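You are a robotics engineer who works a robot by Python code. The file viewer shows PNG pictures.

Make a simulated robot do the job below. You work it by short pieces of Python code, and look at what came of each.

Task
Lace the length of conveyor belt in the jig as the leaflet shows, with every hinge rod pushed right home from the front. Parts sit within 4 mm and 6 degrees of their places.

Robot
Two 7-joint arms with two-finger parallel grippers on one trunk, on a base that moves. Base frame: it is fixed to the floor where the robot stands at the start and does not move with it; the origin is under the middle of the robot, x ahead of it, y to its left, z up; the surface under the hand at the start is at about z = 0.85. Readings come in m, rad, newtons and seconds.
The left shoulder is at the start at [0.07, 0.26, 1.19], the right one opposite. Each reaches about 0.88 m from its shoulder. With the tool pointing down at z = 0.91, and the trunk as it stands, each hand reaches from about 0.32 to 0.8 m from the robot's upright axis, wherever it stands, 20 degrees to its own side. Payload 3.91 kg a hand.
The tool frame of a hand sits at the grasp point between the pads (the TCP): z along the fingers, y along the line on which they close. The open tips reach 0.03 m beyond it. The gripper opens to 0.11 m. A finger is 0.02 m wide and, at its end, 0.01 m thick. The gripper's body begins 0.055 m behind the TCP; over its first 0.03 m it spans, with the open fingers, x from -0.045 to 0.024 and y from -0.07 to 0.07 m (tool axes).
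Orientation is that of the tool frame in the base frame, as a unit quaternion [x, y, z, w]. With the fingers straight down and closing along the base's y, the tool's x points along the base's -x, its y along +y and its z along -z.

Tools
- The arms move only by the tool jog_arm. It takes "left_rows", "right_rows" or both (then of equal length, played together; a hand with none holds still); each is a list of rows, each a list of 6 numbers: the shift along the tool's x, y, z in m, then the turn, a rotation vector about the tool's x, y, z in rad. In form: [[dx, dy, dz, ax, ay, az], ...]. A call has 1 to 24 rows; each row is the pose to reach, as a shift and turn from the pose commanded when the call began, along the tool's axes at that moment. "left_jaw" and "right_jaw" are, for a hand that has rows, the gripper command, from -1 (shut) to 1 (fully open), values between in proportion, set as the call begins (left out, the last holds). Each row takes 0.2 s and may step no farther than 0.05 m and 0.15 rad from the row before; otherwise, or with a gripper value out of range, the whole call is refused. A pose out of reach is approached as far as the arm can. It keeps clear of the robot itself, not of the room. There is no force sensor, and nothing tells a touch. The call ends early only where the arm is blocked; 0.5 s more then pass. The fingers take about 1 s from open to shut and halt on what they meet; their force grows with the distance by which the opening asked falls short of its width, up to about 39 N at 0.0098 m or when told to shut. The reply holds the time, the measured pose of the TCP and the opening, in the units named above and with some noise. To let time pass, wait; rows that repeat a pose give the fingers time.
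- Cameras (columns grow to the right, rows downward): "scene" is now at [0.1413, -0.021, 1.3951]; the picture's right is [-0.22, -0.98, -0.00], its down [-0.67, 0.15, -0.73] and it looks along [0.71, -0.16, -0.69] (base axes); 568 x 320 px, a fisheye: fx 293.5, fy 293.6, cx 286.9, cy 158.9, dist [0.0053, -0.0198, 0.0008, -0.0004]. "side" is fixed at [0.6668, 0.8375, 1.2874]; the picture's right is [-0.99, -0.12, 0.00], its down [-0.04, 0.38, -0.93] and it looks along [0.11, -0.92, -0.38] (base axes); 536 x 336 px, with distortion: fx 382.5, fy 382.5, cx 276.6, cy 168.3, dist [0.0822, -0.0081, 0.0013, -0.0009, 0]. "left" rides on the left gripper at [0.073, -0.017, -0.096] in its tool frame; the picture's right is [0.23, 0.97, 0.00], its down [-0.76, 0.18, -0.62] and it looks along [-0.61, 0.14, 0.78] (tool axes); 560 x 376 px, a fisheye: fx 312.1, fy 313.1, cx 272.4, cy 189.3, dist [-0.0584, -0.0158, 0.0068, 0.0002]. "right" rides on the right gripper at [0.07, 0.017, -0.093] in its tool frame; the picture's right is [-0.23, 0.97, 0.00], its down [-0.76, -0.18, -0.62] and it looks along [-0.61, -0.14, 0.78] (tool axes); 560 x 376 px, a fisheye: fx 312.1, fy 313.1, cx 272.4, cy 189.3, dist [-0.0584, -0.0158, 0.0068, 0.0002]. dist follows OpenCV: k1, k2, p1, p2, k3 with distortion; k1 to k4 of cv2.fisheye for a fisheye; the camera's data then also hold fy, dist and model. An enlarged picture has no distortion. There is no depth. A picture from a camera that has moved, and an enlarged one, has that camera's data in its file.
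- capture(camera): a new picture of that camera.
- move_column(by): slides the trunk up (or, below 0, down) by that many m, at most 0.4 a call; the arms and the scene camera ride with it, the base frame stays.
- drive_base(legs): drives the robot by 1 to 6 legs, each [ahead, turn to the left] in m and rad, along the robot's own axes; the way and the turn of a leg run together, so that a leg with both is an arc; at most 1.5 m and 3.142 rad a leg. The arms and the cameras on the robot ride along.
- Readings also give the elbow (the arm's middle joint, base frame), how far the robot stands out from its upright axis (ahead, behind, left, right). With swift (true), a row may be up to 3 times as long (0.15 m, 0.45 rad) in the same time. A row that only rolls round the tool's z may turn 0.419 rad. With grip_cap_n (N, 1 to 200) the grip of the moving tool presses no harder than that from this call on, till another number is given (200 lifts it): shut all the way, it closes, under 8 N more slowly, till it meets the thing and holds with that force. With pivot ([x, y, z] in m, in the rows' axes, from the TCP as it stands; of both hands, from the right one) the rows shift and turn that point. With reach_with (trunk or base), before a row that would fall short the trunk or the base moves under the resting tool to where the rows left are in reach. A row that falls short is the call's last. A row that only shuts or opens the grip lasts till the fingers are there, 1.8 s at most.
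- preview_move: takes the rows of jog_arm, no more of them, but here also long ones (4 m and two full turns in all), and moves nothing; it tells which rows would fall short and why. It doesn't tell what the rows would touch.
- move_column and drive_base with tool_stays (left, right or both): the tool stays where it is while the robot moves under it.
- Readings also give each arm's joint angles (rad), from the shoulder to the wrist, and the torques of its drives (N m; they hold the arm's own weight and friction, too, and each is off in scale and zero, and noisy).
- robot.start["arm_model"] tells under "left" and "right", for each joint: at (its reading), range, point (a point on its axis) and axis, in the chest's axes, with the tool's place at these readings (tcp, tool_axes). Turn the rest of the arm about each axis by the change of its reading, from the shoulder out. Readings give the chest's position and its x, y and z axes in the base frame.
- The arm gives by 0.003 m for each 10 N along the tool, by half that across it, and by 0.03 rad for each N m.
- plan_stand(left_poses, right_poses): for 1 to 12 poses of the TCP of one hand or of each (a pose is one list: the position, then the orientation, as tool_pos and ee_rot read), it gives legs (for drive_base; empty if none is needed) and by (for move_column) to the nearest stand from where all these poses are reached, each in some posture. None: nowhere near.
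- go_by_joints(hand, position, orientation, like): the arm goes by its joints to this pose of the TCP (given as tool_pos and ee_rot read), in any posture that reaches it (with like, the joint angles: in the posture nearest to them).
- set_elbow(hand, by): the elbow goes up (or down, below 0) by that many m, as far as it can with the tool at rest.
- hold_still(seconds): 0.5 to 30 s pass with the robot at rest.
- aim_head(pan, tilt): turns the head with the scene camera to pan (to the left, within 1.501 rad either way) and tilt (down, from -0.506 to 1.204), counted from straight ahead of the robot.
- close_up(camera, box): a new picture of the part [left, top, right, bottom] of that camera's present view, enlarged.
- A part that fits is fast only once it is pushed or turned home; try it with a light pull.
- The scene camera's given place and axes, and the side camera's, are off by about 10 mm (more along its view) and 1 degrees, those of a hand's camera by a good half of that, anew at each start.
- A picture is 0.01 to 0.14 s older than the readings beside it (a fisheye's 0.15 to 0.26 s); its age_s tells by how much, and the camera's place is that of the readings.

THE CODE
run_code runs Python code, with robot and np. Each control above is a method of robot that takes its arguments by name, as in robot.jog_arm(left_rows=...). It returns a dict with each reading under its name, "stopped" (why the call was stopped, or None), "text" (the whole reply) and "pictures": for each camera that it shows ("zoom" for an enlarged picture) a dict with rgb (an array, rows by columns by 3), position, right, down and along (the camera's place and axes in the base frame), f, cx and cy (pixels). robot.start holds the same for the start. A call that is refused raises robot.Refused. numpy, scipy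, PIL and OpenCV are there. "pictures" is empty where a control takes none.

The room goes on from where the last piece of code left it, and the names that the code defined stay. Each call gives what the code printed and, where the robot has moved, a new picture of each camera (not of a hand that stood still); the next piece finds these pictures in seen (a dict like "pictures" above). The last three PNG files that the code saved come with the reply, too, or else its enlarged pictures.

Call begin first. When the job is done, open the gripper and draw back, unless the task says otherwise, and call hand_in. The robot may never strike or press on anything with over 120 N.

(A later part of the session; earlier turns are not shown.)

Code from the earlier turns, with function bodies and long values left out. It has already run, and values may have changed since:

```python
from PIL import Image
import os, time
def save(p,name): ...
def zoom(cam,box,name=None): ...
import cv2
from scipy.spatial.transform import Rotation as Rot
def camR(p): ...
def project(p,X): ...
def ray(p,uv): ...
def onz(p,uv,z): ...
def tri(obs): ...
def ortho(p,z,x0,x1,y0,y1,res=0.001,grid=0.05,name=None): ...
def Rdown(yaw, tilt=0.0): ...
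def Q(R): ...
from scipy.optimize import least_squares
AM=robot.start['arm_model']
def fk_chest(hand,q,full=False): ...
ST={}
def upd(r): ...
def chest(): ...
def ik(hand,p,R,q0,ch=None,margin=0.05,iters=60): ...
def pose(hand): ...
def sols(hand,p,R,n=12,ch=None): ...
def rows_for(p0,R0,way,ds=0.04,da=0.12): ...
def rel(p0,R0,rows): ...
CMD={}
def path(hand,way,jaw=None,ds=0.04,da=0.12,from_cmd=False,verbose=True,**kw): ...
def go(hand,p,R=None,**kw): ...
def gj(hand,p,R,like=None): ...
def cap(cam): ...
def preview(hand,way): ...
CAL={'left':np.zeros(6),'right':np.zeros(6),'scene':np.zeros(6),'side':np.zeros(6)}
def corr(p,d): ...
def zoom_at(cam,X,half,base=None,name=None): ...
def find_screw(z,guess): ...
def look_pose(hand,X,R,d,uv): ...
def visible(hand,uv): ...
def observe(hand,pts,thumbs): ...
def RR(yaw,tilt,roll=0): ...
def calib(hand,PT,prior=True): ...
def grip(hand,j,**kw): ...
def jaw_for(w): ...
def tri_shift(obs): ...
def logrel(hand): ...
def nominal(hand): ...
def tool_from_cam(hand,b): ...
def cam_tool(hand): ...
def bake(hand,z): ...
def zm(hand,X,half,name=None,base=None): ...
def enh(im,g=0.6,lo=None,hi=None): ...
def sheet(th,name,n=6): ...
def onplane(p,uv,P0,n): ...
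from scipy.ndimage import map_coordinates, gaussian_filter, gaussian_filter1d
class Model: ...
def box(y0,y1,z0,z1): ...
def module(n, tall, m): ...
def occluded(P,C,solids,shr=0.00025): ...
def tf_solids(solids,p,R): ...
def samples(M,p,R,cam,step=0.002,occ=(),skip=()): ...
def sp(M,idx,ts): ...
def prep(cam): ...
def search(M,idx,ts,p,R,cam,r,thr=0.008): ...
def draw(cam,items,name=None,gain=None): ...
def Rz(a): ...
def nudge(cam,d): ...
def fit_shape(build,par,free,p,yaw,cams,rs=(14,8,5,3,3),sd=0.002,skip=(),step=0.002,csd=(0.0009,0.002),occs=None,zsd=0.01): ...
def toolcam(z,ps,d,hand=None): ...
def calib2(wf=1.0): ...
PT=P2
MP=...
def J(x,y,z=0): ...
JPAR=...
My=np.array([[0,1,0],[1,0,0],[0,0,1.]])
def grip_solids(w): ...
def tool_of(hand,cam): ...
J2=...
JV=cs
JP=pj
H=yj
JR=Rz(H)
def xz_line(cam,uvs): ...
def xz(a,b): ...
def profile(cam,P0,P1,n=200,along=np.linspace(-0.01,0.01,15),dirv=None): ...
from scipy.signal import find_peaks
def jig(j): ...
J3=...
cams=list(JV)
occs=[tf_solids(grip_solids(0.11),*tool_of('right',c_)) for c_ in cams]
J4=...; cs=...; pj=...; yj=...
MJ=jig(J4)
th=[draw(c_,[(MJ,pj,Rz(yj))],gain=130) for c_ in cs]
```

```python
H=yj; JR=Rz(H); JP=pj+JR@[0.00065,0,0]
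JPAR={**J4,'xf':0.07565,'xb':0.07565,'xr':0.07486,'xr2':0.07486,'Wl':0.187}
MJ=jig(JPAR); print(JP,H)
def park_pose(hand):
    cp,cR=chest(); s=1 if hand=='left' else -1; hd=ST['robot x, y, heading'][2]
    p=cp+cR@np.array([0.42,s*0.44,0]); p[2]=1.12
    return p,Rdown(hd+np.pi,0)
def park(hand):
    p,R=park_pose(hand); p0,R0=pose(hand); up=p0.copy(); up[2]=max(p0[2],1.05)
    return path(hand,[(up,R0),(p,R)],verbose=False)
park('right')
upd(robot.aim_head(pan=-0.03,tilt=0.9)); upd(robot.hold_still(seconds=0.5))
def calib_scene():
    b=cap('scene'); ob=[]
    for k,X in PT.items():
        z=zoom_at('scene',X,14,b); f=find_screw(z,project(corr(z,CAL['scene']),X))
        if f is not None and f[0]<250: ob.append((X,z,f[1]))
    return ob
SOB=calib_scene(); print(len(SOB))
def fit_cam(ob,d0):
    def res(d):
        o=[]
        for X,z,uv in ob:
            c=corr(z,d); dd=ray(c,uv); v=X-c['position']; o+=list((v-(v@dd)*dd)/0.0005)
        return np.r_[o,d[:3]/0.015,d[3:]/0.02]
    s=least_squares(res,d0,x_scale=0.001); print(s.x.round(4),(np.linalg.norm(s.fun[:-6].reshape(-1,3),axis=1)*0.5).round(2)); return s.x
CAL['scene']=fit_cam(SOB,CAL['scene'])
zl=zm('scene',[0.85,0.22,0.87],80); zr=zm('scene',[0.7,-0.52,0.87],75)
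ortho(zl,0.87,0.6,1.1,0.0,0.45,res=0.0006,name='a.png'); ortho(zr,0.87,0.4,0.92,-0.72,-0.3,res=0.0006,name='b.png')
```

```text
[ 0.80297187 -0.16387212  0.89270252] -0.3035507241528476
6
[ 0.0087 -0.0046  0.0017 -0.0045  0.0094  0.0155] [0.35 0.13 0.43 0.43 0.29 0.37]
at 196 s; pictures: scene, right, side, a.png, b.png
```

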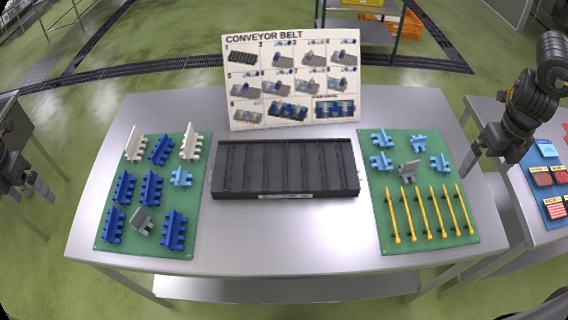

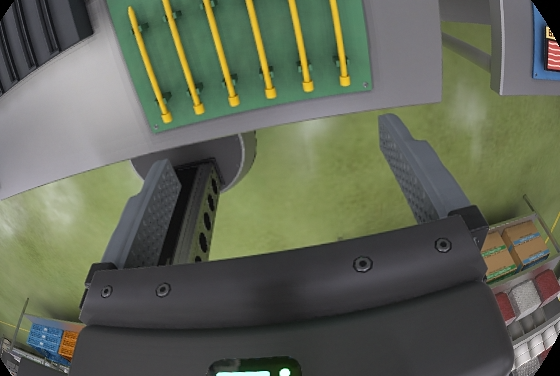

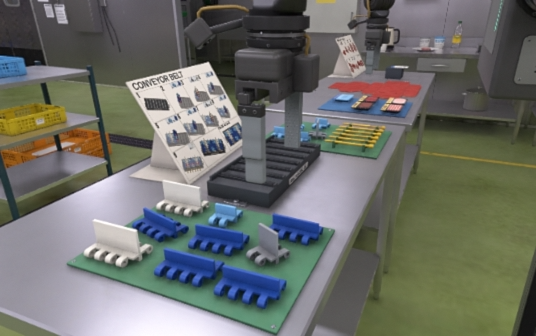

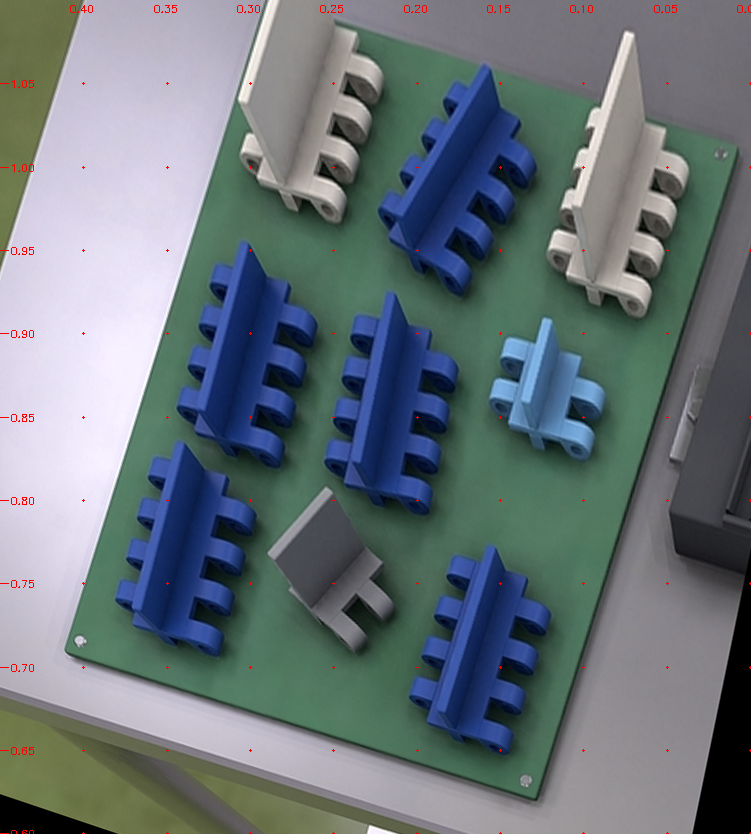

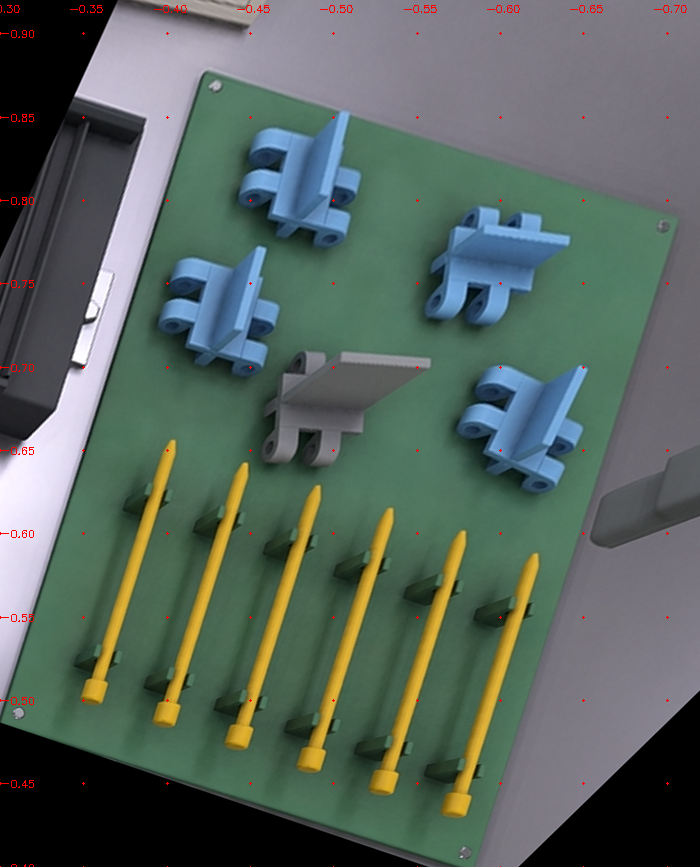

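```python
def gradimg(cam,s=1.5):
    g=gaussian_filter(np.log(cam['rgb'].astype('float32')+25),(s,s,0))
    gy,gx=np.gradient(g,axis=(0,1)); return (gx*gx).sum(-1),(gx*gy).sum(-1),(gy*gy).sum(-1)
def coarse(M,p,R,cam,rx=0.006,ry=0.006,ra=0.1,st=0.0008,sa=0.025,occ=(),skip=(),step=0.003,rz=0.0):
    idx,ts=samples(M,p,R,cam,step,occ,skip); P=sp(M,idx,ts); T=M.E[idx,1]-M.E[idx,0]; T/=np.linalg.norm(T,axis=1)[:,None]
    pxmm=cam['f']/np.linalg.norm(cam['position']-p); xx,xy,yy=gradimg(cam,max(1.2,0.45*st*pxmm)); hh,ww=xx.shape
    gr=lambda r,s: np.arange(-int(r/s),int(r/s)+1)*s
    G=np.array(np.meshgrid(gr(rx,st),gr(ry,st),gr(rz,st*1.5),indexing='ij')).reshape(3,-1).T@R.T; best=(-1,)
    for a in gr(ra,sa):
        Ra=R@Rz(a); W=P@Ra.T+p; uv=project(cam,W); t=project(cam,W+T@Ra.T*0.0005)-uv; t/=np.linalg.norm(t,axis=1)[:,None]+1e-9; n=np.c_[-t[:,1],t[:,0]]
        Jm=np.stack([(project(cam,W+e*0.001)-uv)/0.001 for e in np.eye(3)],-1)
        U=uv[None]+np.einsum('nij,gj->gni',Jm,G); u=np.clip(np.rint(U[...,0]).astype(int),0,ww-1); v=np.clip(np.rint(U[...,1]).astype(int),0,hh-1)
        e=xx[v,u]*n[:,0]**2+2*xy[v,u]*n[:,0]*n[:,1]+yy[v,u]*n[:,1]**2
        sc=(np.maximum(e,0)**0.25).mean(1); k=sc.argmax()
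        if sc[k]>best[0]: best=(sc[k],p+G[k],Ra)
    return best[1],best[2]
def track(M,p,R,cams,sd=(0.005,0.005,0.001,0.002,0.002,0.05),rs=(6,4,3,2.5),occ=(),skip=(),step=0.002,prior=None):
    p0,R0=prior if prior is not None else (p.copy(),R.copy()); sd=np.array(sd)
    for r in rs:
        E=[];Js=[];W=[]
        for c in cams:
            try: idx,ts=samples(M,p,R,c,step,occ,skip)
            except IndexError: continue
            if len(idx)<5: continue
            uv,n,w=search(M,idx,ts,p,R,c,r); P=sp(M,idx,ts)
            f=lambda d:((project(c,(P@Rot.from_rotvec(d[3:]).as_matrix().T+d[:3])@R.T+p)-uv)*n).sum(1)
            e=f(np.zeros(6)); E.append(e); W.append(w); Js.append(np.array([(f(np.eye(6)[k]*1e-5)-e)/1e-5 for k in range(6)]).T)
        if not E: return p,R,dict(n=0,inl=0,med=9,sd=np.ones(6))
        e=np.concatenate(E);W=np.concatenate(W);Jc=np.vstack(Js)
        xp=np.r_[R.T@(p-p0),Rot.from_matrix(R0.T@R).as_rotvec()]; dx=np.zeros(6)
        for it in range(8):
            ee=e+Jc@dx; w=W/(1+(ee/(r*0.3))**2)/2.0**2
            Hh=Jc.T@(Jc*w[:,None])+np.diag(1/sd**2); dx=-np.linalg.solve(Hh,Jc.T@(w*e)+xp/sd**2)
        p=p+R@dx[:3]; R=R@Rot.from_rotvec(dx[3:]).as_matrix()
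    ee=e+Jc@dx; good=W>0.2
    return p,R,dict(n=int(good.sum()),inl=round(float((good&(np.abs(ee)<1)).sum()/max(1,good.sum())),2),med=round(float(np.median(np.abs(ee[good]))),2) if good.any() else 9,sd=np.sqrt(np.diag(np.linalg.inv(Hh))))
def yaw_of(R): return float(np.arctan2(R[1,0],R[0,0]))
ZM=0.854+0.008
MOD={'D1':(0.708,0.162,-0.31),'D2':(0.768,0.338,-0.27),'D3':(0.855,0.214,-0.17),'D4':(0.887,0.300,-0.27),'D5':(0.99,0.174,-0.53),'W1':(0.977,0.078,-0.27),'W2':(1.04,0.262,-0.32),'L1':(0.868,0.121,-0.28),'G1':(0.752,0.246,-0.72),
'L2':(0.733,-0.433,-0.277),'L3':(0.812,-0.481,-0.27),'L4':(0.763,-0.593,-1.69),'L5':(0.666,-0.614,-0.44),'G2':(0.678,-0.493,-1.63)}
MOD={k:(np.array([v[0],v[1],ZM]),Rz(v[2])) for k,v in MOD.items()}
def mk(): return {'D':module(4,False,MP),'W':module(4,True,MP),'L':module(2,False,MP),'G':module(2,True,MP)}
MM=mk(); b=cap('scene'); th=[]; SZ={}
for k,(p,R) in MOD.items():
    z=zm('scene',p+[0,0,0.015],24,base=b); SZ[k]=z; M=MM[k[0]]; sk=('fin',) if k[0] in 'WG' else ()
    p,R=coarse(M,p,R,z,skip=sk); p,R,info=track(M,p,R,[z],skip=sk,sd=(0.005,0.005,0.0003,0.001,0.001,0.05)); MOD[k]=(p,R)
    print(k,p.round(4),round(yaw_of(R),3),info['n'],info['inl']); th.append(cv2.resize(draw(z,[(M,p,R)]),(340,340),interpolation=cv2.INTER_AREA))
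sheet(th,'a.png',5)
```

```text
D1 [0.7104 0.1641 0.8623] -0.304 756 0.51
D2 [0.77   0.3424 0.8623] -0.269 661 0.44
D3 [0.8559 0.2177 0.8623] -0.211 752 0.53
D4 [0.8856 0.3052 0.8623] -0.27 688 0.48
D5 [0.993  0.1777 0.8623] -0.547 668 0.5
W1 [0.9782 0.0803 0.8622] -0.305 479 0.54
W2 [1.0361 0.2657 0.8621] -0.302 406 0.59
L1 [0.8661 0.1233 0.8621] -0.27 436 0.67
G1 [0.7539 0.2486 0.862 ] -0.724 211 0.67
L2 [ 0.7337 -0.4355  0.8621] -0.282 446 0.63
L3 [ 0.8121 -0.4845  0.8621] -0.25 447 0.65
L4 [ 0.7649 -0.5957  0.8621] -1.719 397 0.74
L5 [ 0.6658 -0.618   0.8621] -0.452 424 0.64
G2 [ 0.678  -0.4932  0.8621] -1.652 263 0.69
at 196 s; pictures: a.png
```

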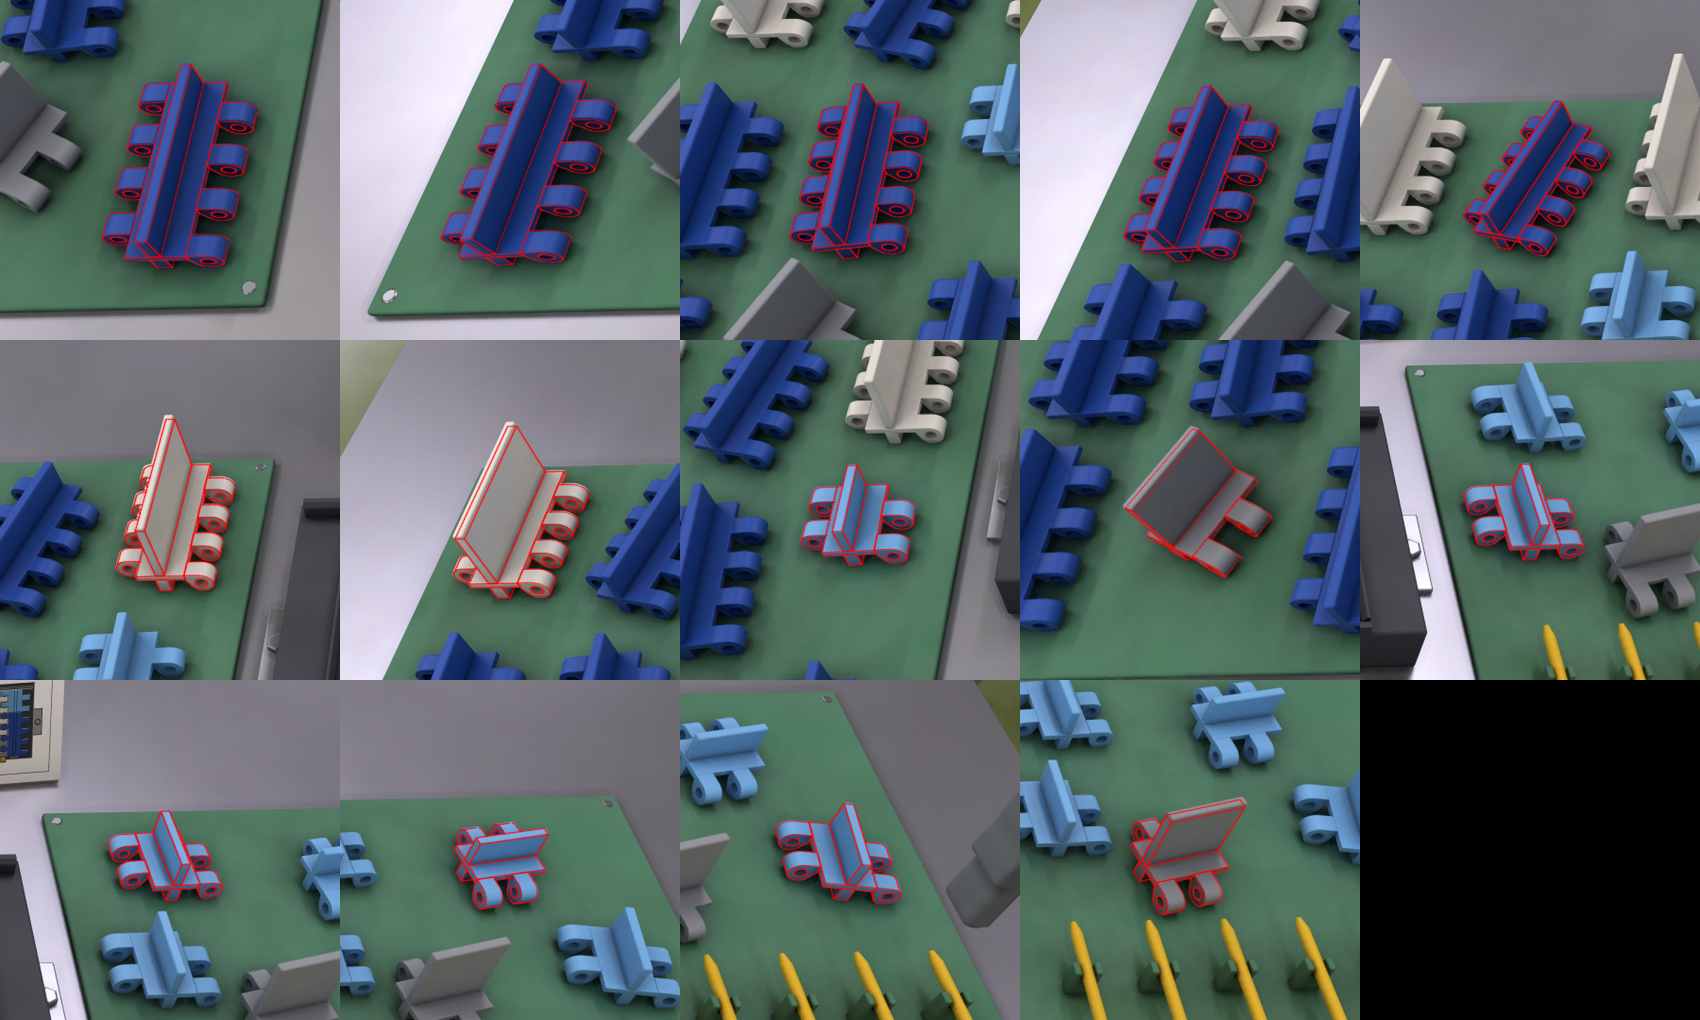

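```python
for k in ('G2','W1','G1'):
    n=2 if k[0]=='G' else 4
    fit_shape(lambda m:module(n,True,m),{**MP,'FH':0.047},['FH','slot','fl','gap','kw','P'],MOD[k][0],yaw_of(MOD[k][1]),[SZ[k]],rs=(8,6,4,3),csd=(0.0001,0.0001),zsd=0.0002)
for k in ('D1','D2','D3'):
    fit_shape(lambda m:module(4,False,m),MP,['fh','slot','fl','gap','kw','P','pw','kr'],MOD[k][0],yaw_of(MOD[k][1]),[SZ[k]],rs=(8,6,4,3),csd=(0.0001,0.0001),zsd=0.0002)
```

```text
n 420 med 0.41
pose [ 0.6781 -0.4935  0.8621 -1.6508] {'FH': (np.float64(47.76), np.float64(0.24)), 'slot': (np.float64(12.62), np.float64(0.1)), 'fl': (np.float64(0.8), np.float64(0.21)), 'gap': (np.float64(0.23), np.float64(0.45)), 'kw': (np.float64(11.8), np.float64(0.21)), 'P': (np.float64(50.58), np.float64(0.3))}
n 723 med 0.45
pose [ 0.9787  0.0803  0.8622 -0.3026] {'FH': (np.float64(48.14), np.float64(0.21)), 'slot': (np.float64(12.74), np.float64(0.04)), 'fl': (np.float64(0.88), np.float64(0.27)), 'gap': (np.float64(0.37), np.float64(0.42)), 'kw': (np.float64(12.08), np.float64(0.19)), 'P': (np.float64(50.92), np.float64(0.19))}
n 380 med 0.29
pose [ 0.7541  0.2486  0.862  -0.7221] {'FH': (np.float64(47.92), np.float64(0.19)), 'slot': (np.float64(12.7), np.float64(0.07)), 'fl': (np.float64(0.05), np.float64(0.12)), 'gap': (np.float64(0.82), np.float64(0.34)), 'kw': (np.float64(11.74), np.float64(0.16)), 'P': (np.float64(49.98), np.float64(0.47))}
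n 784 med 0.39
pose [ 0.7104  0.164   0.8623 -0.3024] {'fh': (np.float64(21.72), np.float64(0.19)), 'slot': (np.float64(12.72), np.float64(0.02)), 'fl': (np.float64(0.73), np.float64(0.18)), 'gap': (np.float64(0.7), np.float64(0.25)), 'kw': (np.float64(11.75), np.float64(0.11)), 'P': (np.float64(50.64), np.float64(0.23)), 'pw': (np.float64(15.8), np.float64(0.06)), 'kr': (np.float64(8.0), np.float64(0.11))}
n 701 med 0.37
pose [ 0.7702  0.3423  0.8623 -0.2625] {'fh': (np.float64(21.79), np.float64(0.14)), 'slot': (np.float64(12.73), np.float64(0.02)), 'fl': (np.float64(0.55), np.float64(0.17)), 'gap': (np.float64(0.76), np.float64(0.25)), 'kw': (np.float64(11.81), np.float64(0.11)), 'P': (np.float64(50.87), np.float64(0.27)), 'pw': (np.float64(15.96), np.float64(0.1)), 'kr': (np.float64(7.82), np.float64(0.11))}
n 787 med 0.44
pose [ 0.8562  0.2177  0.8623 -0.2082] {'fh': (np.float64(22.41), np.float64(0.21)), 'slot': (np.float64(12.74), np.float64(0.03)), 'fl': (np.float64(0.91), np.float64(0.22)), 'gap': (np.float64(0.65), np.float64(0.32)), 'kw': (np.float64(11.87), np.float64(0.14)), 'P': (np.float64(50.77), np.float64(0.23)), 'pw': (np.float64(15.84), np.float64(0.07)), 'kr': (np.float64(7.88), np.float64(0.1))}
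at 196 s; pictures: none, as the robot has not moved
```

```python
MP=dict(slot=0.0127,gap=0.0007,kw=0.01175,pw=0.01585,pt=0.0041,P=0.0508,kr=0.008,hr=0.00405,ft=0.003,fh=0.0218,fl=0.0004,keyw=0.004,keyd=0.0158,FH=0.048)
MM=mk()
JPAR={k:v*1.016 for k,v in JPAR.items()}; JPAR['hb']=0.039; MJ=jig(JPAR); print({k:round(v*1e3,2) for k,v in JPAR.items()})
JP[2]=0.889
b=cap('scene'); zs=[zm('scene',J(0,y,0),42,base=b) for y in(0.12,0,-0.12)]
p,R=coarse(MJ,JP,JR,zs[1],rx=0.004,ry=0.003,ra=0.0,step=0.006)
p,R,info=track(MJ,p,R,zs,sd=(0.005,0.005,0.005,0.005,0.005,0.02),step=0.004,rs=(5,4,3,2.5)); print(p.round(4),Rot.from_matrix(R).as_rotvec().round(4),info)
sheet([draw(z,[(MJ,p,R)],gain=150) for z in zs],'a.png',3)
```

```text
{'P': 50.8, 'gi': np.float64(4.45), 'go': np.float64(8.9), 'gt': np.float64(7.08), 'rh': np.float64(7.44), 'rc': np.float64(3.83), 'xf': 76.86, 'xb': 76.86, 'sw': np.float64(8.92), 'sl': np.float64(6.03), 'sh': np.float64(7.57), 'sc': np.float64(2.48), 'sch': np.float64(3.23), 'wt': np.float64(6.12), 'wh': np.float64(13.64), 'wc': np.float64(2.55), 'wch': np.float64(3.39), 'W': np.float64(194.55), 'Wl': 189.99, 'bb': np.float64(10.3), 'hb': 39.0, 'xr': 76.06, 'xr2': 76.06}
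[ 0.8017 -0.1633  0.8888] [-0.0017 -0.0031 -0.3037] {'n': 4675, 'inl': 0.81, 'med': 0.37, 'sd': array([8.09286294e-05, 1.70516669e-05, 9.94299481e-05, 5.63333427e-04,
       7.40502432e-04, 3.21458833e-04])}
at 196 s; pictures: a.png
```

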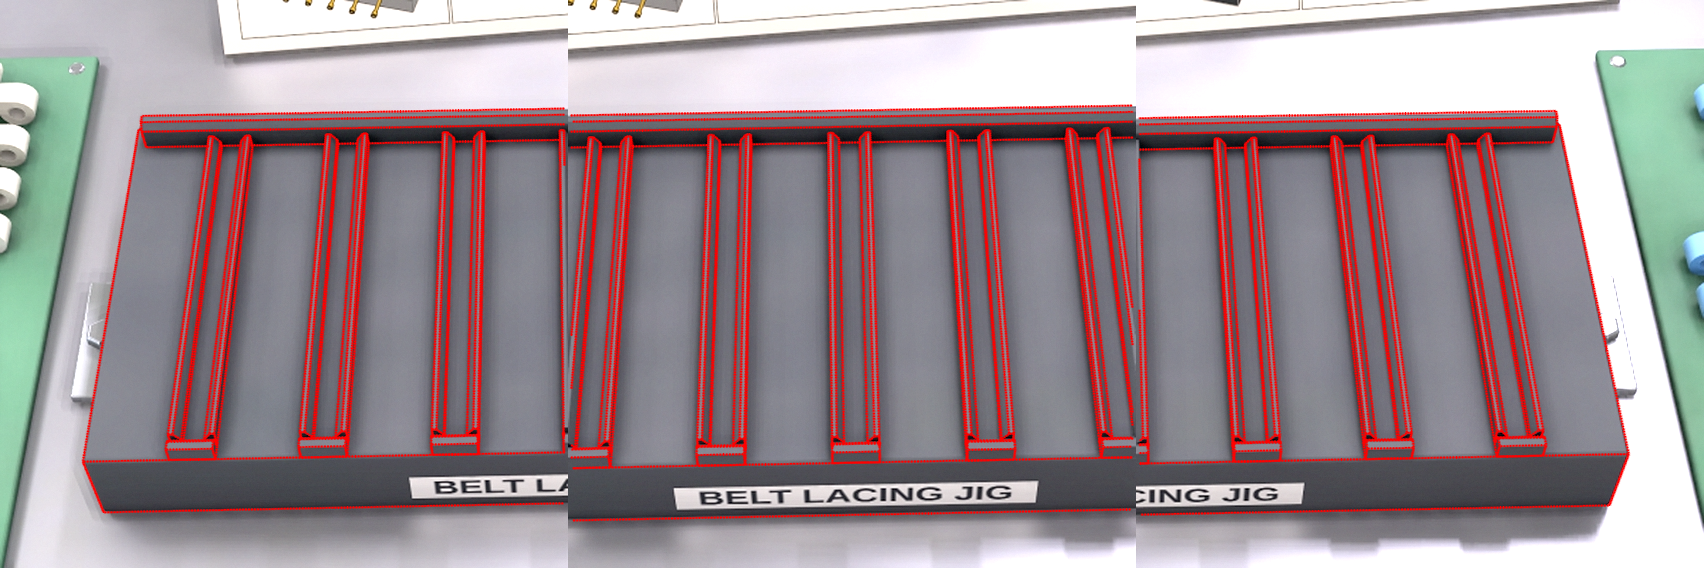

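```python
JP=np.array([0.802,-0.1635,0.889]); H=-0.3036; JR=Rz(H)
for k in MOD:
    p,R,info=track(MM[k[0]],*MOD[k],[SZ[k]],sd=(0.005,0.005,0.0003,0.001,0.001,0.05)); MOD[k]=(p,Rz(yaw_of(R)))
SEQ=[(1,'D1','left',-0.0254),(1,'L1','left',0.0508),(2,'G1','left',-0.0508),(2,'W1','left',0.0254),(3,'D3','left',-0.0254),(3,'L2','right',0.0508),(4,'L3','right',-0.0508),(4,'D4','left',0.0254),
(5,'D2','left',-0.0254),(5,'L5','right',0.0508),(6,'G2','right',-0.0508),(6,'W2','left',0.0254),(7,'D5','left',-0.0254),(7,'L4','right',0.0508)]
def slot(row,x): return J(x,(4-row)*0.0508,0.008),JR
def grasp_tf(tilt=0.0,gx=0.0,clear=0.0035):
    Rt=Rdown(np.pi,-tilt); tip=np.array([gx,0,MP['kr']+clear+0.01*np.sin(abs(tilt))])
    return tip-0.03*Rt[:,2],Rt
def tool_at(mp,mR,g): return mp+mR@g[0],mR@g[1]
SEED=np.array([1.95,0.2,-2.15,1.4,-1.1,0.45,-0.4])
def qual(hand,q):
    rg=np.array(AM[hand]['range']); m=np.minimum(q-rg[:,0],rg[:,1]-q)
    return min(m[0],m[1]+0.1,m[2]+0.2,(q[3]-0.55)*0.6,m[3],m[4]+0.2,m[5],m[6])
def scan(hand,poses,hds=np.arange(-1.1,0.55,0.1),zs=(1.14,1.22,1.30),xy=None):
    xy=ST['robot x, y, heading'][:2] if xy is None else xy; out=[]
    for z in zs:
        for hd in hds:
            ch=(np.array([xy[0],xy[1],z]),Rz(hd)); ql=9
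            for p,R in poses:
                q,e=ik(hand,p,R,SEED,ch,iters=25); ql=min(ql,qual(hand,q) if e<1e-3 else -1-e)
            out.append((ql,hd,z))
    return out
t0=time.time()
for row,k,hand,x_ in SEQ:
    g=grasp_tf(0.0)
    for nm,ps in (('pick',tool_at(*MOD[k],g)),('place',tool_at(*slot(row,x_),g))):
        o=scan(hand,[ps],zs=(1.2,)); print(row,k,hand,nm,' '.join('%4d'%(100*a) if a>-1 else '   .' for a,_,_ in o))
print(' '*15,' '.join('%4.1f'%h for h in np.arange(-1.1,0.55,0.1)),time.time()-t0)
```

```text
1 D1 left pick    .    .    .    .    .    8   16   25   34   44   55   62   62   49   36   22    .
1 D1 left place    .   28   39   46   51   54   55   57   52   42   31   16    .    .    .    .    .
1 L1 left pick   29   25   25   38   41   44   46   49   49   46   36   24    8    .    .    .    .
1 L1 left place   24   36   44   47   49   51   44   34   21    3    .    .    .    .    .    .    .
2 G1 left pick   17   15   14   16   19   24   30   37   40   42   44   45   46   46   43   28   15
2 G1 left place   20   27   35   44   51   53   54   55   55   45   29    .    .    .    .    .    .
2 W1 left pick   25   31   31   33   35   36   29   16    .    .    .    .    .    .    .    .    .
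2 W1 left place   29   40   47   51   53   55   49   39   27   12    .    .    .    .    .    .    .
3 D3 left pick   37   31   26   25   35   38   40   43   45   47   46   37   26   11    .    .    .
3 D3 left place   34   42   47   50   52   53   54   50   40   27    .    .    .    .    .    .    .
3 L2 right pick    .    .    .    .    .    .   18   31   42   43   42   40   37   35   28   25   28
3 L2 right place    .    .    .    .    .    .    .    .    .    0   18   32   43   52   51   49   45
4 L3 right pick    .    .    .    .    .    .    .    .    .   10   23   31   30   29   27   29   25
4 L3 right place    .    .    .    .    .    .    .   26   42   54   53   53   51   50   45   35   27
4 D4 left pick   37   32   32   25    .   29   31   34   35   37   36   28   14    .    .    .    .
4 D4 left place   42   47   50   52   53   45   34   21   10    .    .    .    .    .    .    .    .
5 D2 left pick   15   27   29   36   29   25   28   35   37   40   42   44   45   45   42   31   18
5 D2 left place   44   47   50   51   52   51   42   31    .    .    .    .    .    .    .    .    .
5 L5 right pick    .    .    .    .    .    .    .   17   28   30   29   27   27   25   26   32   34
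5 L5 right place    .    .    .    .    .    .    .    .   10   25   37   47   54   52   49   44   35
6 G2 right pick    .    .    .    .   -8   12   27   39   48   48   47   43   37   25   25   25   26
6 G2 right place    .    .    .    .    .   20   36   49   57   56   54   53   50   41   33   25    .
6 W2 left pick   24   23   24   24   22   15    2    .    .    .    .    .    .    .    .    .    .
6 W2 left place   48   50   51   45   35   22    4    .    .    .    .    .    .    .    .    .    .
7 D5 left pick   28   25   24   24   25   26   26   20    0    .    .    .    .    .    .    .    .
7 D5 left place   48   49   49   48   38   26    .    .    .    .    .    .    .    .    .    .    .
7 L4 right pick    .    .    .    .    .    .    .    .    .    .    8   19   27   31   24   25   25
7 L4 right place    .    .    .    .    .    .    .    9   25   37   46   49   47   45   41   31    .
                -1.1 -1.0 -0.9 -0.8 -0.7 -0.6 -0.5 -0.4 -0.3 -0.2 -0.1  0.0  0.1  0.2  0.3  0.4  0.5 8.203624486923218
at 196 s; pictures: none, as the robot has not moved
```

```python
def turn_to(hd):
    d=hd-ST['robot x, y, heading'][2]
    if abs(d)>0.04:
        r=upd(robot.drive_base(legs=[[0,float(d)]])); CMD.clear()
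        if r['stopped']: print('drive',r['stopped'])
    print('base',ST['robot x, y, heading'])
def column_to(z,**kw):
    d=z-ST['chest position'][2]
    if abs(d)>0.02: r=upd(robot.move_column(by=float(d),**kw)); CMD.clear()
for hand in('left','right'):
    p,R=park_pose(hand); p[2]=1.2; go(hand,p,R,verbose=False)
column_to(1.22); turn_to(-0.42)
def settle(t=0.5): upd(robot.hold_still(seconds=t))
def look(hand,X,r=0.075,base=None):
    b=base or cap(hand); d=np.linalg.norm(np.array(X)-b['position']); return zm(hand,X,np.arctan(r/d)*312,base=b)
def gocc(hand,z): return tf_solids(grip_solids(ST[hand+'_grip_width']),*tool_of(hand,z))
def others(k): 
    o=[]
    for kk,(p,R) in MOD.items():
        if kk!=k and np.linalg.norm(p-MOD[k][0])<0.13: o+=tf_solids(MM[kk[0]].solids,p,R)
    return o
def see_on_mat(hand,k,big=True):
    settle(); M=MM[k[0]]; p,R=MOD[k]; z=look(hand,p,0.065 if k[0] in 'DW' else 0.05); occ=gocc(hand,z)
    p,R=coarse(M,p,R,z,rx=0.005,ry=0.005,ra=0.05,occ=occ)
    p,R,info=track(M,p,R,[z],occ=occ,sd=(0.005,0.005,0.0015,0.003,0.003,0.05))
    CMD[hand]=tool_of(hand,z); print(k,'seen',p.round(4),round(yaw_of(R),3),info['n'],info['inl'])
    return p,Rz(yaw_of(R)),draw(z,[(M,p,R,(255,0,0),occ)])
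hand='left'; k='D1'; g=grasp_tf()
tp,tR=tool_at(*MOD[k],g)
path(hand,[(tp+[0,0,0.14],tR),(tp+[0,0,0.045],tR)],jaw=jaw_for(0.034))
p,R,im=see_on_mat(hand,k); print(MOD[k][0],yaw_of(MOD[k][1])); Image.fromarray(im).save('a.png'); print(ST['left_joint angles'])
```

```text
base [0.2194, 0.0343, -0.418]
err left [ 1.3  2.6 -0.6] [ 0.     0.002 -0.004]
D1 seen [0.7096 0.1647 0.8616] -0.304 684 0.72
[0.71046113 0.16399172 0.86231365] -0.3029508919025576
[1.972, 0.848, -2.199, 2.309, -1.161, -0.012, -0.084]
at 204 s; pictures: scene, right, left, side, a.png
```

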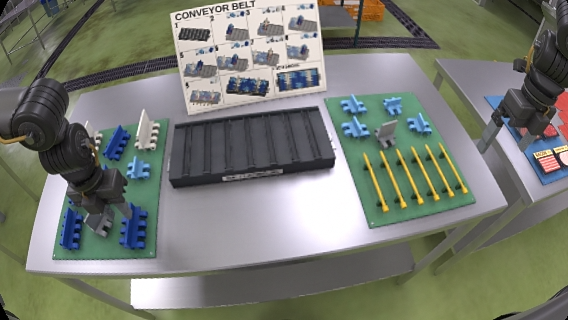

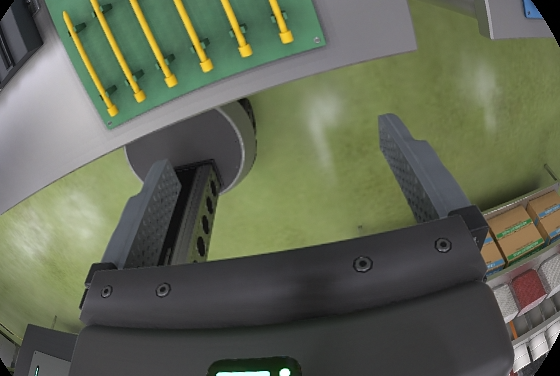

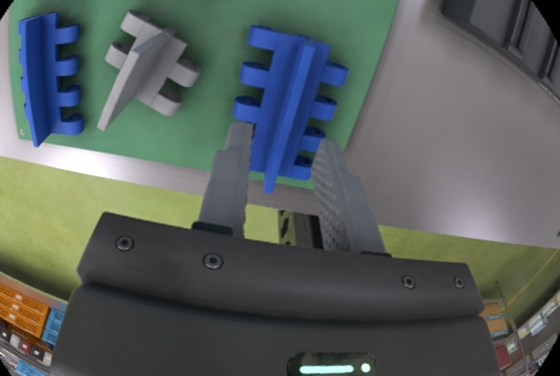

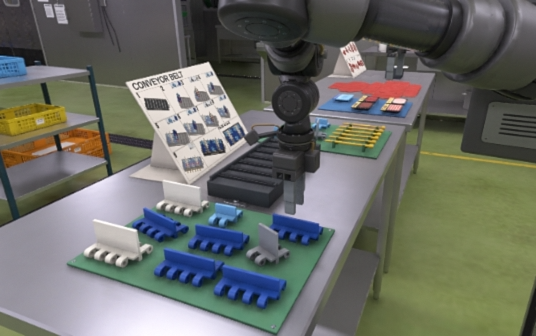

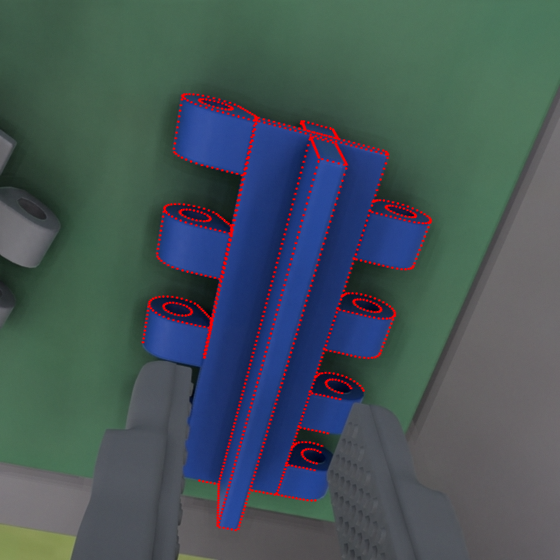

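```python
def inhand(hand,k,g,z=None,search_=True):
    # module pose in the tool frame
    M=MM[k[0]]; p0=-g[1].T@g[0]; R0=g[1].T
    if z is None:
        settle(); b=cap(hand); tp,tR=tool_of(hand,bake(hand,b)); z=look(hand,tp+tR@p0,0.065 if k[0] in 'DW' else 0.05,base=b)
    tp,tR=tool_of(hand,z); occ=gocc(hand,z); p,R=tp+tR@p0,tR@R0
    if search_: p,R=coarse(M,p,R,z,rx=0.004,ry=0.001,ra=0.0,rz=0.003,occ=occ)
    p,R,info=track(M,p,R,[z],occ=occ,sd=(0.003,0.002,0.003,0.02,0.03,0.02))
    g2=(R.T@(tp-p),R.T@tR)
    print(k,'in hand: tcp',(g2[0]*1e3).round(2),'rot',(Rot.from_matrix(g2[1]@g[1].T).as_rotvec()).round(4),info['n'],info['inl'])
    return g2,draw(z,[(M,p,R,(255,0,0),occ)]),info
tp,tR=tool_at(p,R,g)
path(hand,[(tp+[0,0,0.02],tR),(tp,tR)],from_cmd=True,ds=0.015,verbose=False)
p,R,im1=see_on_mat(hand,k); tp,tR=tool_at(p,R,g); print('off',(CMD[hand][0]-tp).round(4))
print(grip(hand,-1,grip_cap_n=200))
gA,im2,_=inhand(hand,k,g)
go(hand,CMD[hand][0]+[0,0,0.04],from_cmd=True,ds=0.02,verbose=False)
gB,im3,_=inhand(hand,k,g); print(ST['left_grip_width'])
sheet([im1,im2,im3],'a.png',3)
```

```text
D1 seen [0.7091 0.1642 0.8606] -0.299 561 0.71
off [-0.0018 -0.0007 -0.0007]
0.005
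D1 in hand: tcp [-1.12  0.33 40.56] rot [-0.0018  0.0071 -0.0025] 506 0.84
D1 in hand: tcp [-1.14  0.47 41.  ] rot [-0.0057  0.0029 -0.0007] 491 0.83
0.005
at 208 s; pictures: scene, left, side, a.png
```

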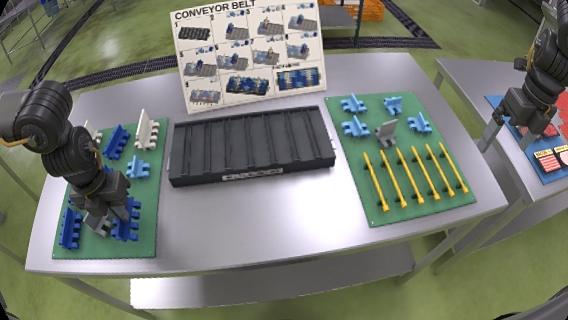

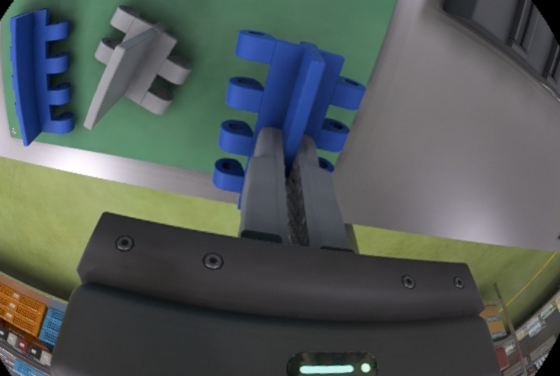

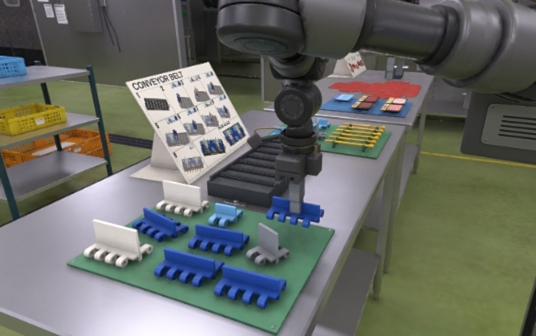

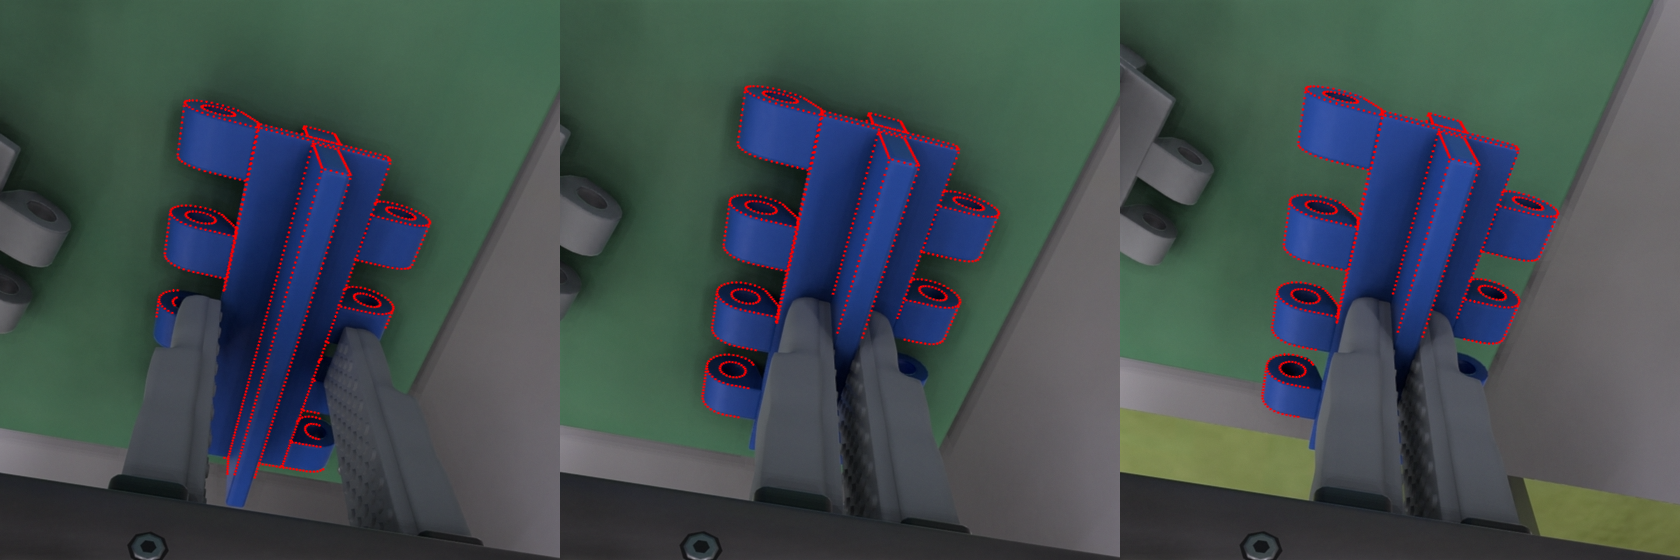

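```python
PLACED={}   # name -> pose in world
def regauge(cam,p,R):
    # camera pose such that the jig seen at (p,R) lies at (JP,JR)
    Rr=JR@R.T; q=dict(cam); q['position']=JP+Rr@(cam['position']-p)
    for a in('right','down','along'): q[a]=Rr@cam[a]
    return q
def injig(p,R): return JR.T@(p-JP),Rot.from_matrix(JR.T@R).as_rotvec()
def placed_solids(but=None,near=None,rad=0.2):
    o=[]
    for kk,(p,R) in PLACED.items():
        if kk!=but and (near is None or np.linalg.norm(p-near)<rad): o+=tf_solids(MM[kk[0]].solids,p,R)
    return o
def see_jig(hand,k,g,first=False,nb=True,verbose=True):
    settle(); b=cap(hand); tp,tR=tool_of(hand,bake(hand,b)); mp=tp+tR@(-g[1].T@g[0])
    z2=look(hand,mp+JR@[0.005,0.012,-0.005],0.075,base=b)
    z1=bake(hand,zoom(hand,[150,0,430,250]))
    prep(z1);prep(z2)
    g2,_,ih=inhand(hand,k,g,z2,search_=False) if verbose else quiet(inhand,hand,k,g,z2,search_=False)
    tp,tR=tool_of(hand,z2); mR=tR@g2[1].T; mp=tp-mR@g2[0]
    z1['position']=z2['position']
    for a in('right','down','along'): z1[a]=z2[a]
    own=gocc(hand,z2)+tf_solids(MM[k[0]].solids,mp,mR); occ=own+placed_solids(near=mp)
    p,R=coarse(MJ,JP,JR,z1,rx=0.004,ry=0.004,ra=0.0,occ=occ,step=0.005)
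    p,R,info=track(MJ,p,R,[z1,z2],sd=(0.003,0.003,0.002,0.003,0.003,0.005),occ=occ,step=0.003,rs=(5,4,3,2.5),prior=(JP,JR))
    Rr=JR@R.T; z1=regauge(z1,p,R); z2=regauge(z2,p,R); tp,tR=tool_of(hand,z2); mR=tR@g2[1].T; mp=tp-mR@g2[0]
    own=gocc(hand,z2)+tf_solids(MM[k[0]].solids,mp,mR); occ=own+placed_solids(near=mp)
    CMD[hand]=(tp,tR); a,r=injig(mp,mR)
    items=[(MJ,JP,JR,(255,0,0),occ),(MM[k[0]],mp,mR,(255,255,0),gocc(hand,z2))]; NB={}
    if nb:
        for kk,(pp,RR_) in PLACED.items():
            d=JR.T@(pp-mp)
            if abs(d[1])<0.06 and abs(d[0])<0.085:
                oc=own+placed_solids(kk,mp)+tf_solids(MJ.solids,JP,JR)
                p2,R2,inf=track(MM[kk[0]],pp,RR_,[z1,z2],sd=(0.002,0.001,0.0004,0.004,0.003,0.01),occ=oc,rs=(5,4,3,2.5))
                if inf['n']>60: NB[kk]=(p2,R2,inf); items.append((MM[kk[0]],p2,R2,(0,255,0),oc))
    if verbose:
        print('  jig dev',((p-JP)*1e3).round(1),info['n'],info['inl'],'sd',(info['sd'][:3]*1e3).round(2),'| module at',(a*1e3).round(2),r.round(4))
        for kk,v in NB.items(): print('    nb',kk,(injig(*v[:2])[0]*1e3).round(2),injig(*v[:2])[1].round(3),v[2]['n'],v[2]['inl'])
    return dict(g=g2,a=a,r=r,nb=NB,z1=z1,z2=z2,items=items,mp=mp,mR=mR,info=info,ih=ih)
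import io,contextlib
def quiet(f,*a,**k):
    with contextlib.redirect_stdout(io.StringIO()): return f(*a,**k)
def show(s,name='a.png'): sheet([draw(s['z1'],s['items'],gain=200),draw(s['z2'],s['items'],gain=200)],name,2)
g=gB; sp_,sR=slot(1,-0.0254)
tp,tR=tool_at(sp_,sR,g); p0=CMD[hand][0]
path(hand,[(np.r_[p0[:2],tp[2]+0.06],tR),(tp+[0,0,0.06],tR),(tp+[0,0,0.022],tR)],verbose=False)
s=see_jig(hand,k,g); show(s)
tp,tR=tool_at(sp_,sR,s['g']); go(hand,tp+[0,0,0.012],tR,from_cmd=True,verbose=False)
s=see_jig(hand,k,s['g']); show(s,'b.png')
```

```text
D1 in hand: tcp [-1.1   0.28 40.42] rot [ 0.0042  0.006  -0.0007] 506 0.82
  jig dev [-0.5  0.5 -1.4] 1389 0.92 sd [0.1  0.05 0.14] | module at [-25.12 152.38  31.43] [-0.0101 -0.0046  0.0004]
D1 in hand: tcp [-1.13  0.2  40.37] rot [ 0.0015  0.0005 -0.    ] 504 0.79
  jig dev [-1.8  1.2 -0.9] 1351 0.92 sd [0.13 0.05 0.14] | module at [-26.48 152.86  20.7 ] [-0.0031 -0.0061  0.0006]
at 212 s; pictures: scene, left, side, a.png, b.png
```

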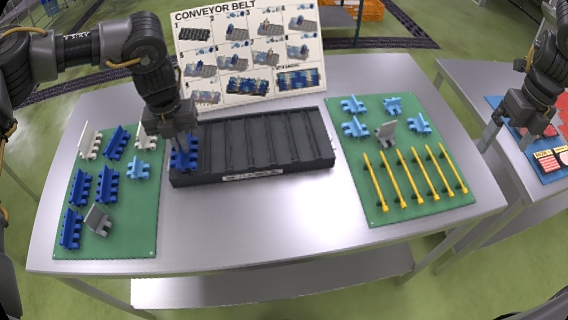

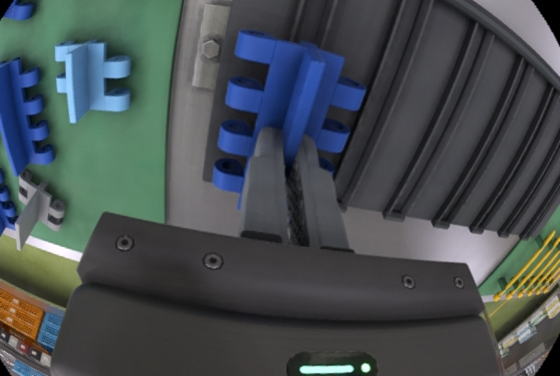

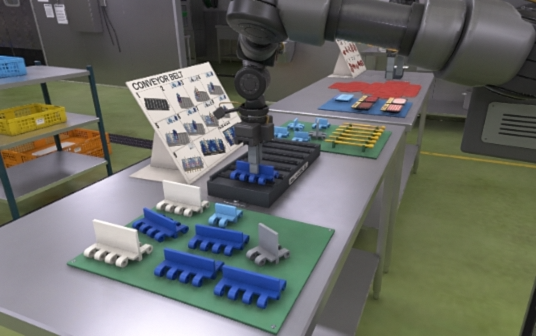

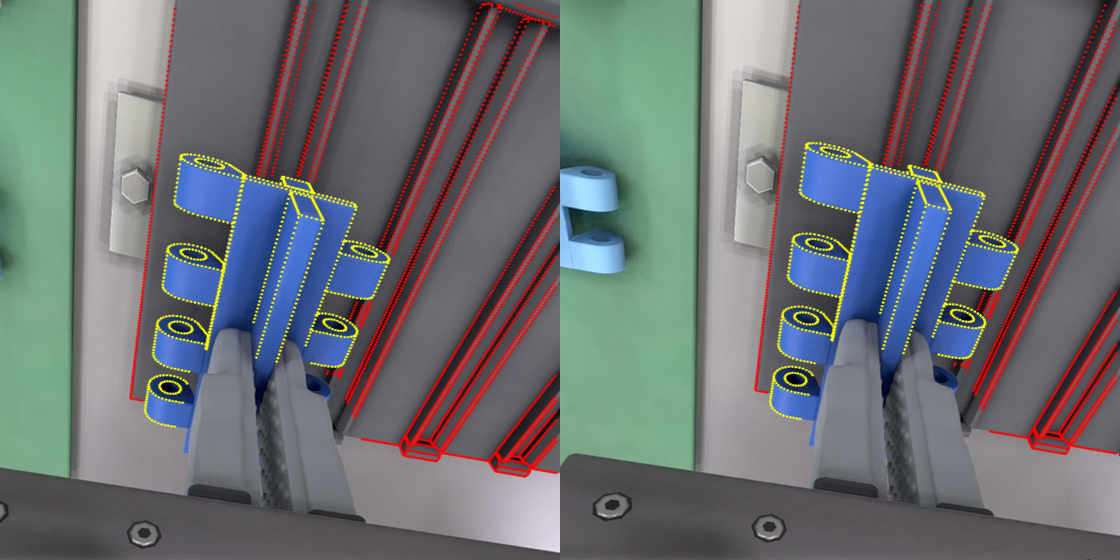

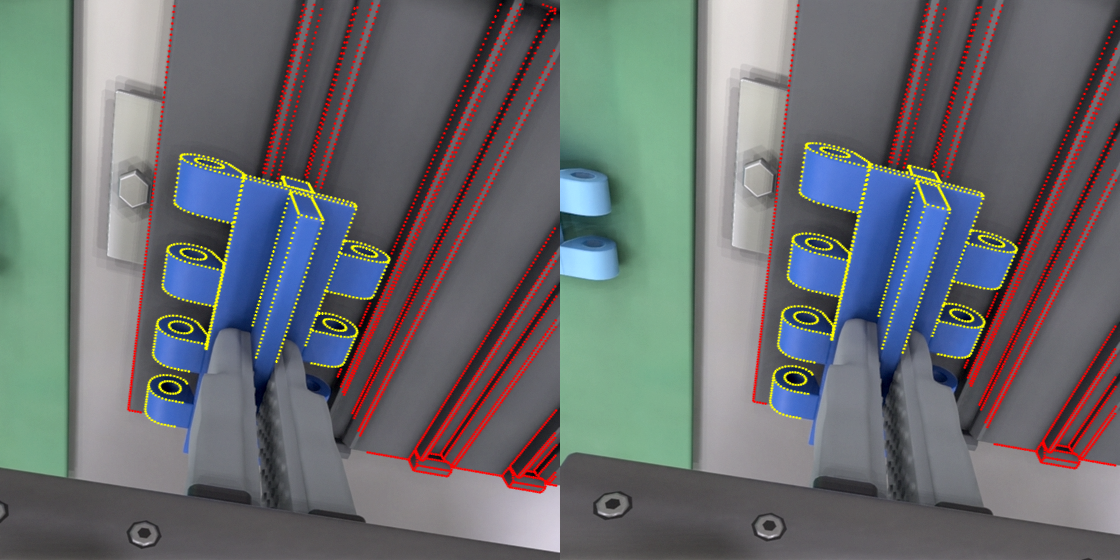

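```python
def correct(hand,s,tgt,dz,rot=True,gain=1.0):
    tp,tR=tool_at(tgt[0]+[0,0,dz],tgt[1],s['g']); p0,R0=CMD[hand]
    if not rot:
        tR=R0; tp=p0+(tgt[0]+[0,0,dz]-s['mp'])*gain
    return go(hand,tp,tR,from_cmd=True,verbose=False,ds=0.01)
for i in range(4):
    correct(hand,s,(sp_,sR),0.012,rot=(i==0)); s=see_jig(hand,k,s['g'])
settle(2); s=see_jig(hand,k,s['g'])
```

```text
D1 in hand: tcp [-1.13  0.26 40.4 ] rot [-0.0014 -0.0008  0.0006] 508 0.82
  jig dev [-0.4  0.3 -1.1] 1346 0.92 sd [0.12 0.05 0.14] | module at [-24.52 152.58  19.64] [-0.0008  0.0049 -0.0004]
D1 in hand: tcp [-1.13  0.25 40.36] rot [ 0.0005  0.0007 -0.0007] 506 0.82
  jig dev [1.4 2.3 0.3] 1127 0.59 sd [0.18 0.08 0.19] | module at [-27.76 149.05  18.13] [ 0.0031 -0.0025 -0.0009]
D1 in hand: tcp [-1.12  0.29 40.36] rot [-0.0014 -0.0002  0.0012] 504 0.82
  jig dev [1.4 2.  0.1] 1152 0.55 sd [0.2  0.11 0.21] | module at [-25.71 153.49  21.6 ] [ 0.0065 -0.0026 -0.0036]
D1 in hand: tcp [-1.15  0.27 40.36] rot [ 0.0008 -0.0005 -0.0004] 504 0.83
  jig dev [-0.1 -0.3 -2. ] 1372 0.9 sd [0.11 0.05 0.14] | module at [-24.14 154.18  20.85] [-0.0005  0.0042 -0.    ]
D1 in hand: tcp [-1.15  0.21 40.33] rot [ 0.0013  0.0001 -0.0004] 503 0.79
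  jig dev [-0.3 -0.3 -1.9] 1379 0.9 sd [0.1  0.05 0.14] | module at [-23.89 154.08  20.47] [-0.0017  0.0041  0.0002]
at 219 s; pictures: scene, side, 431_zoom.png, 435_zoom.png, 436_zoom.png
```

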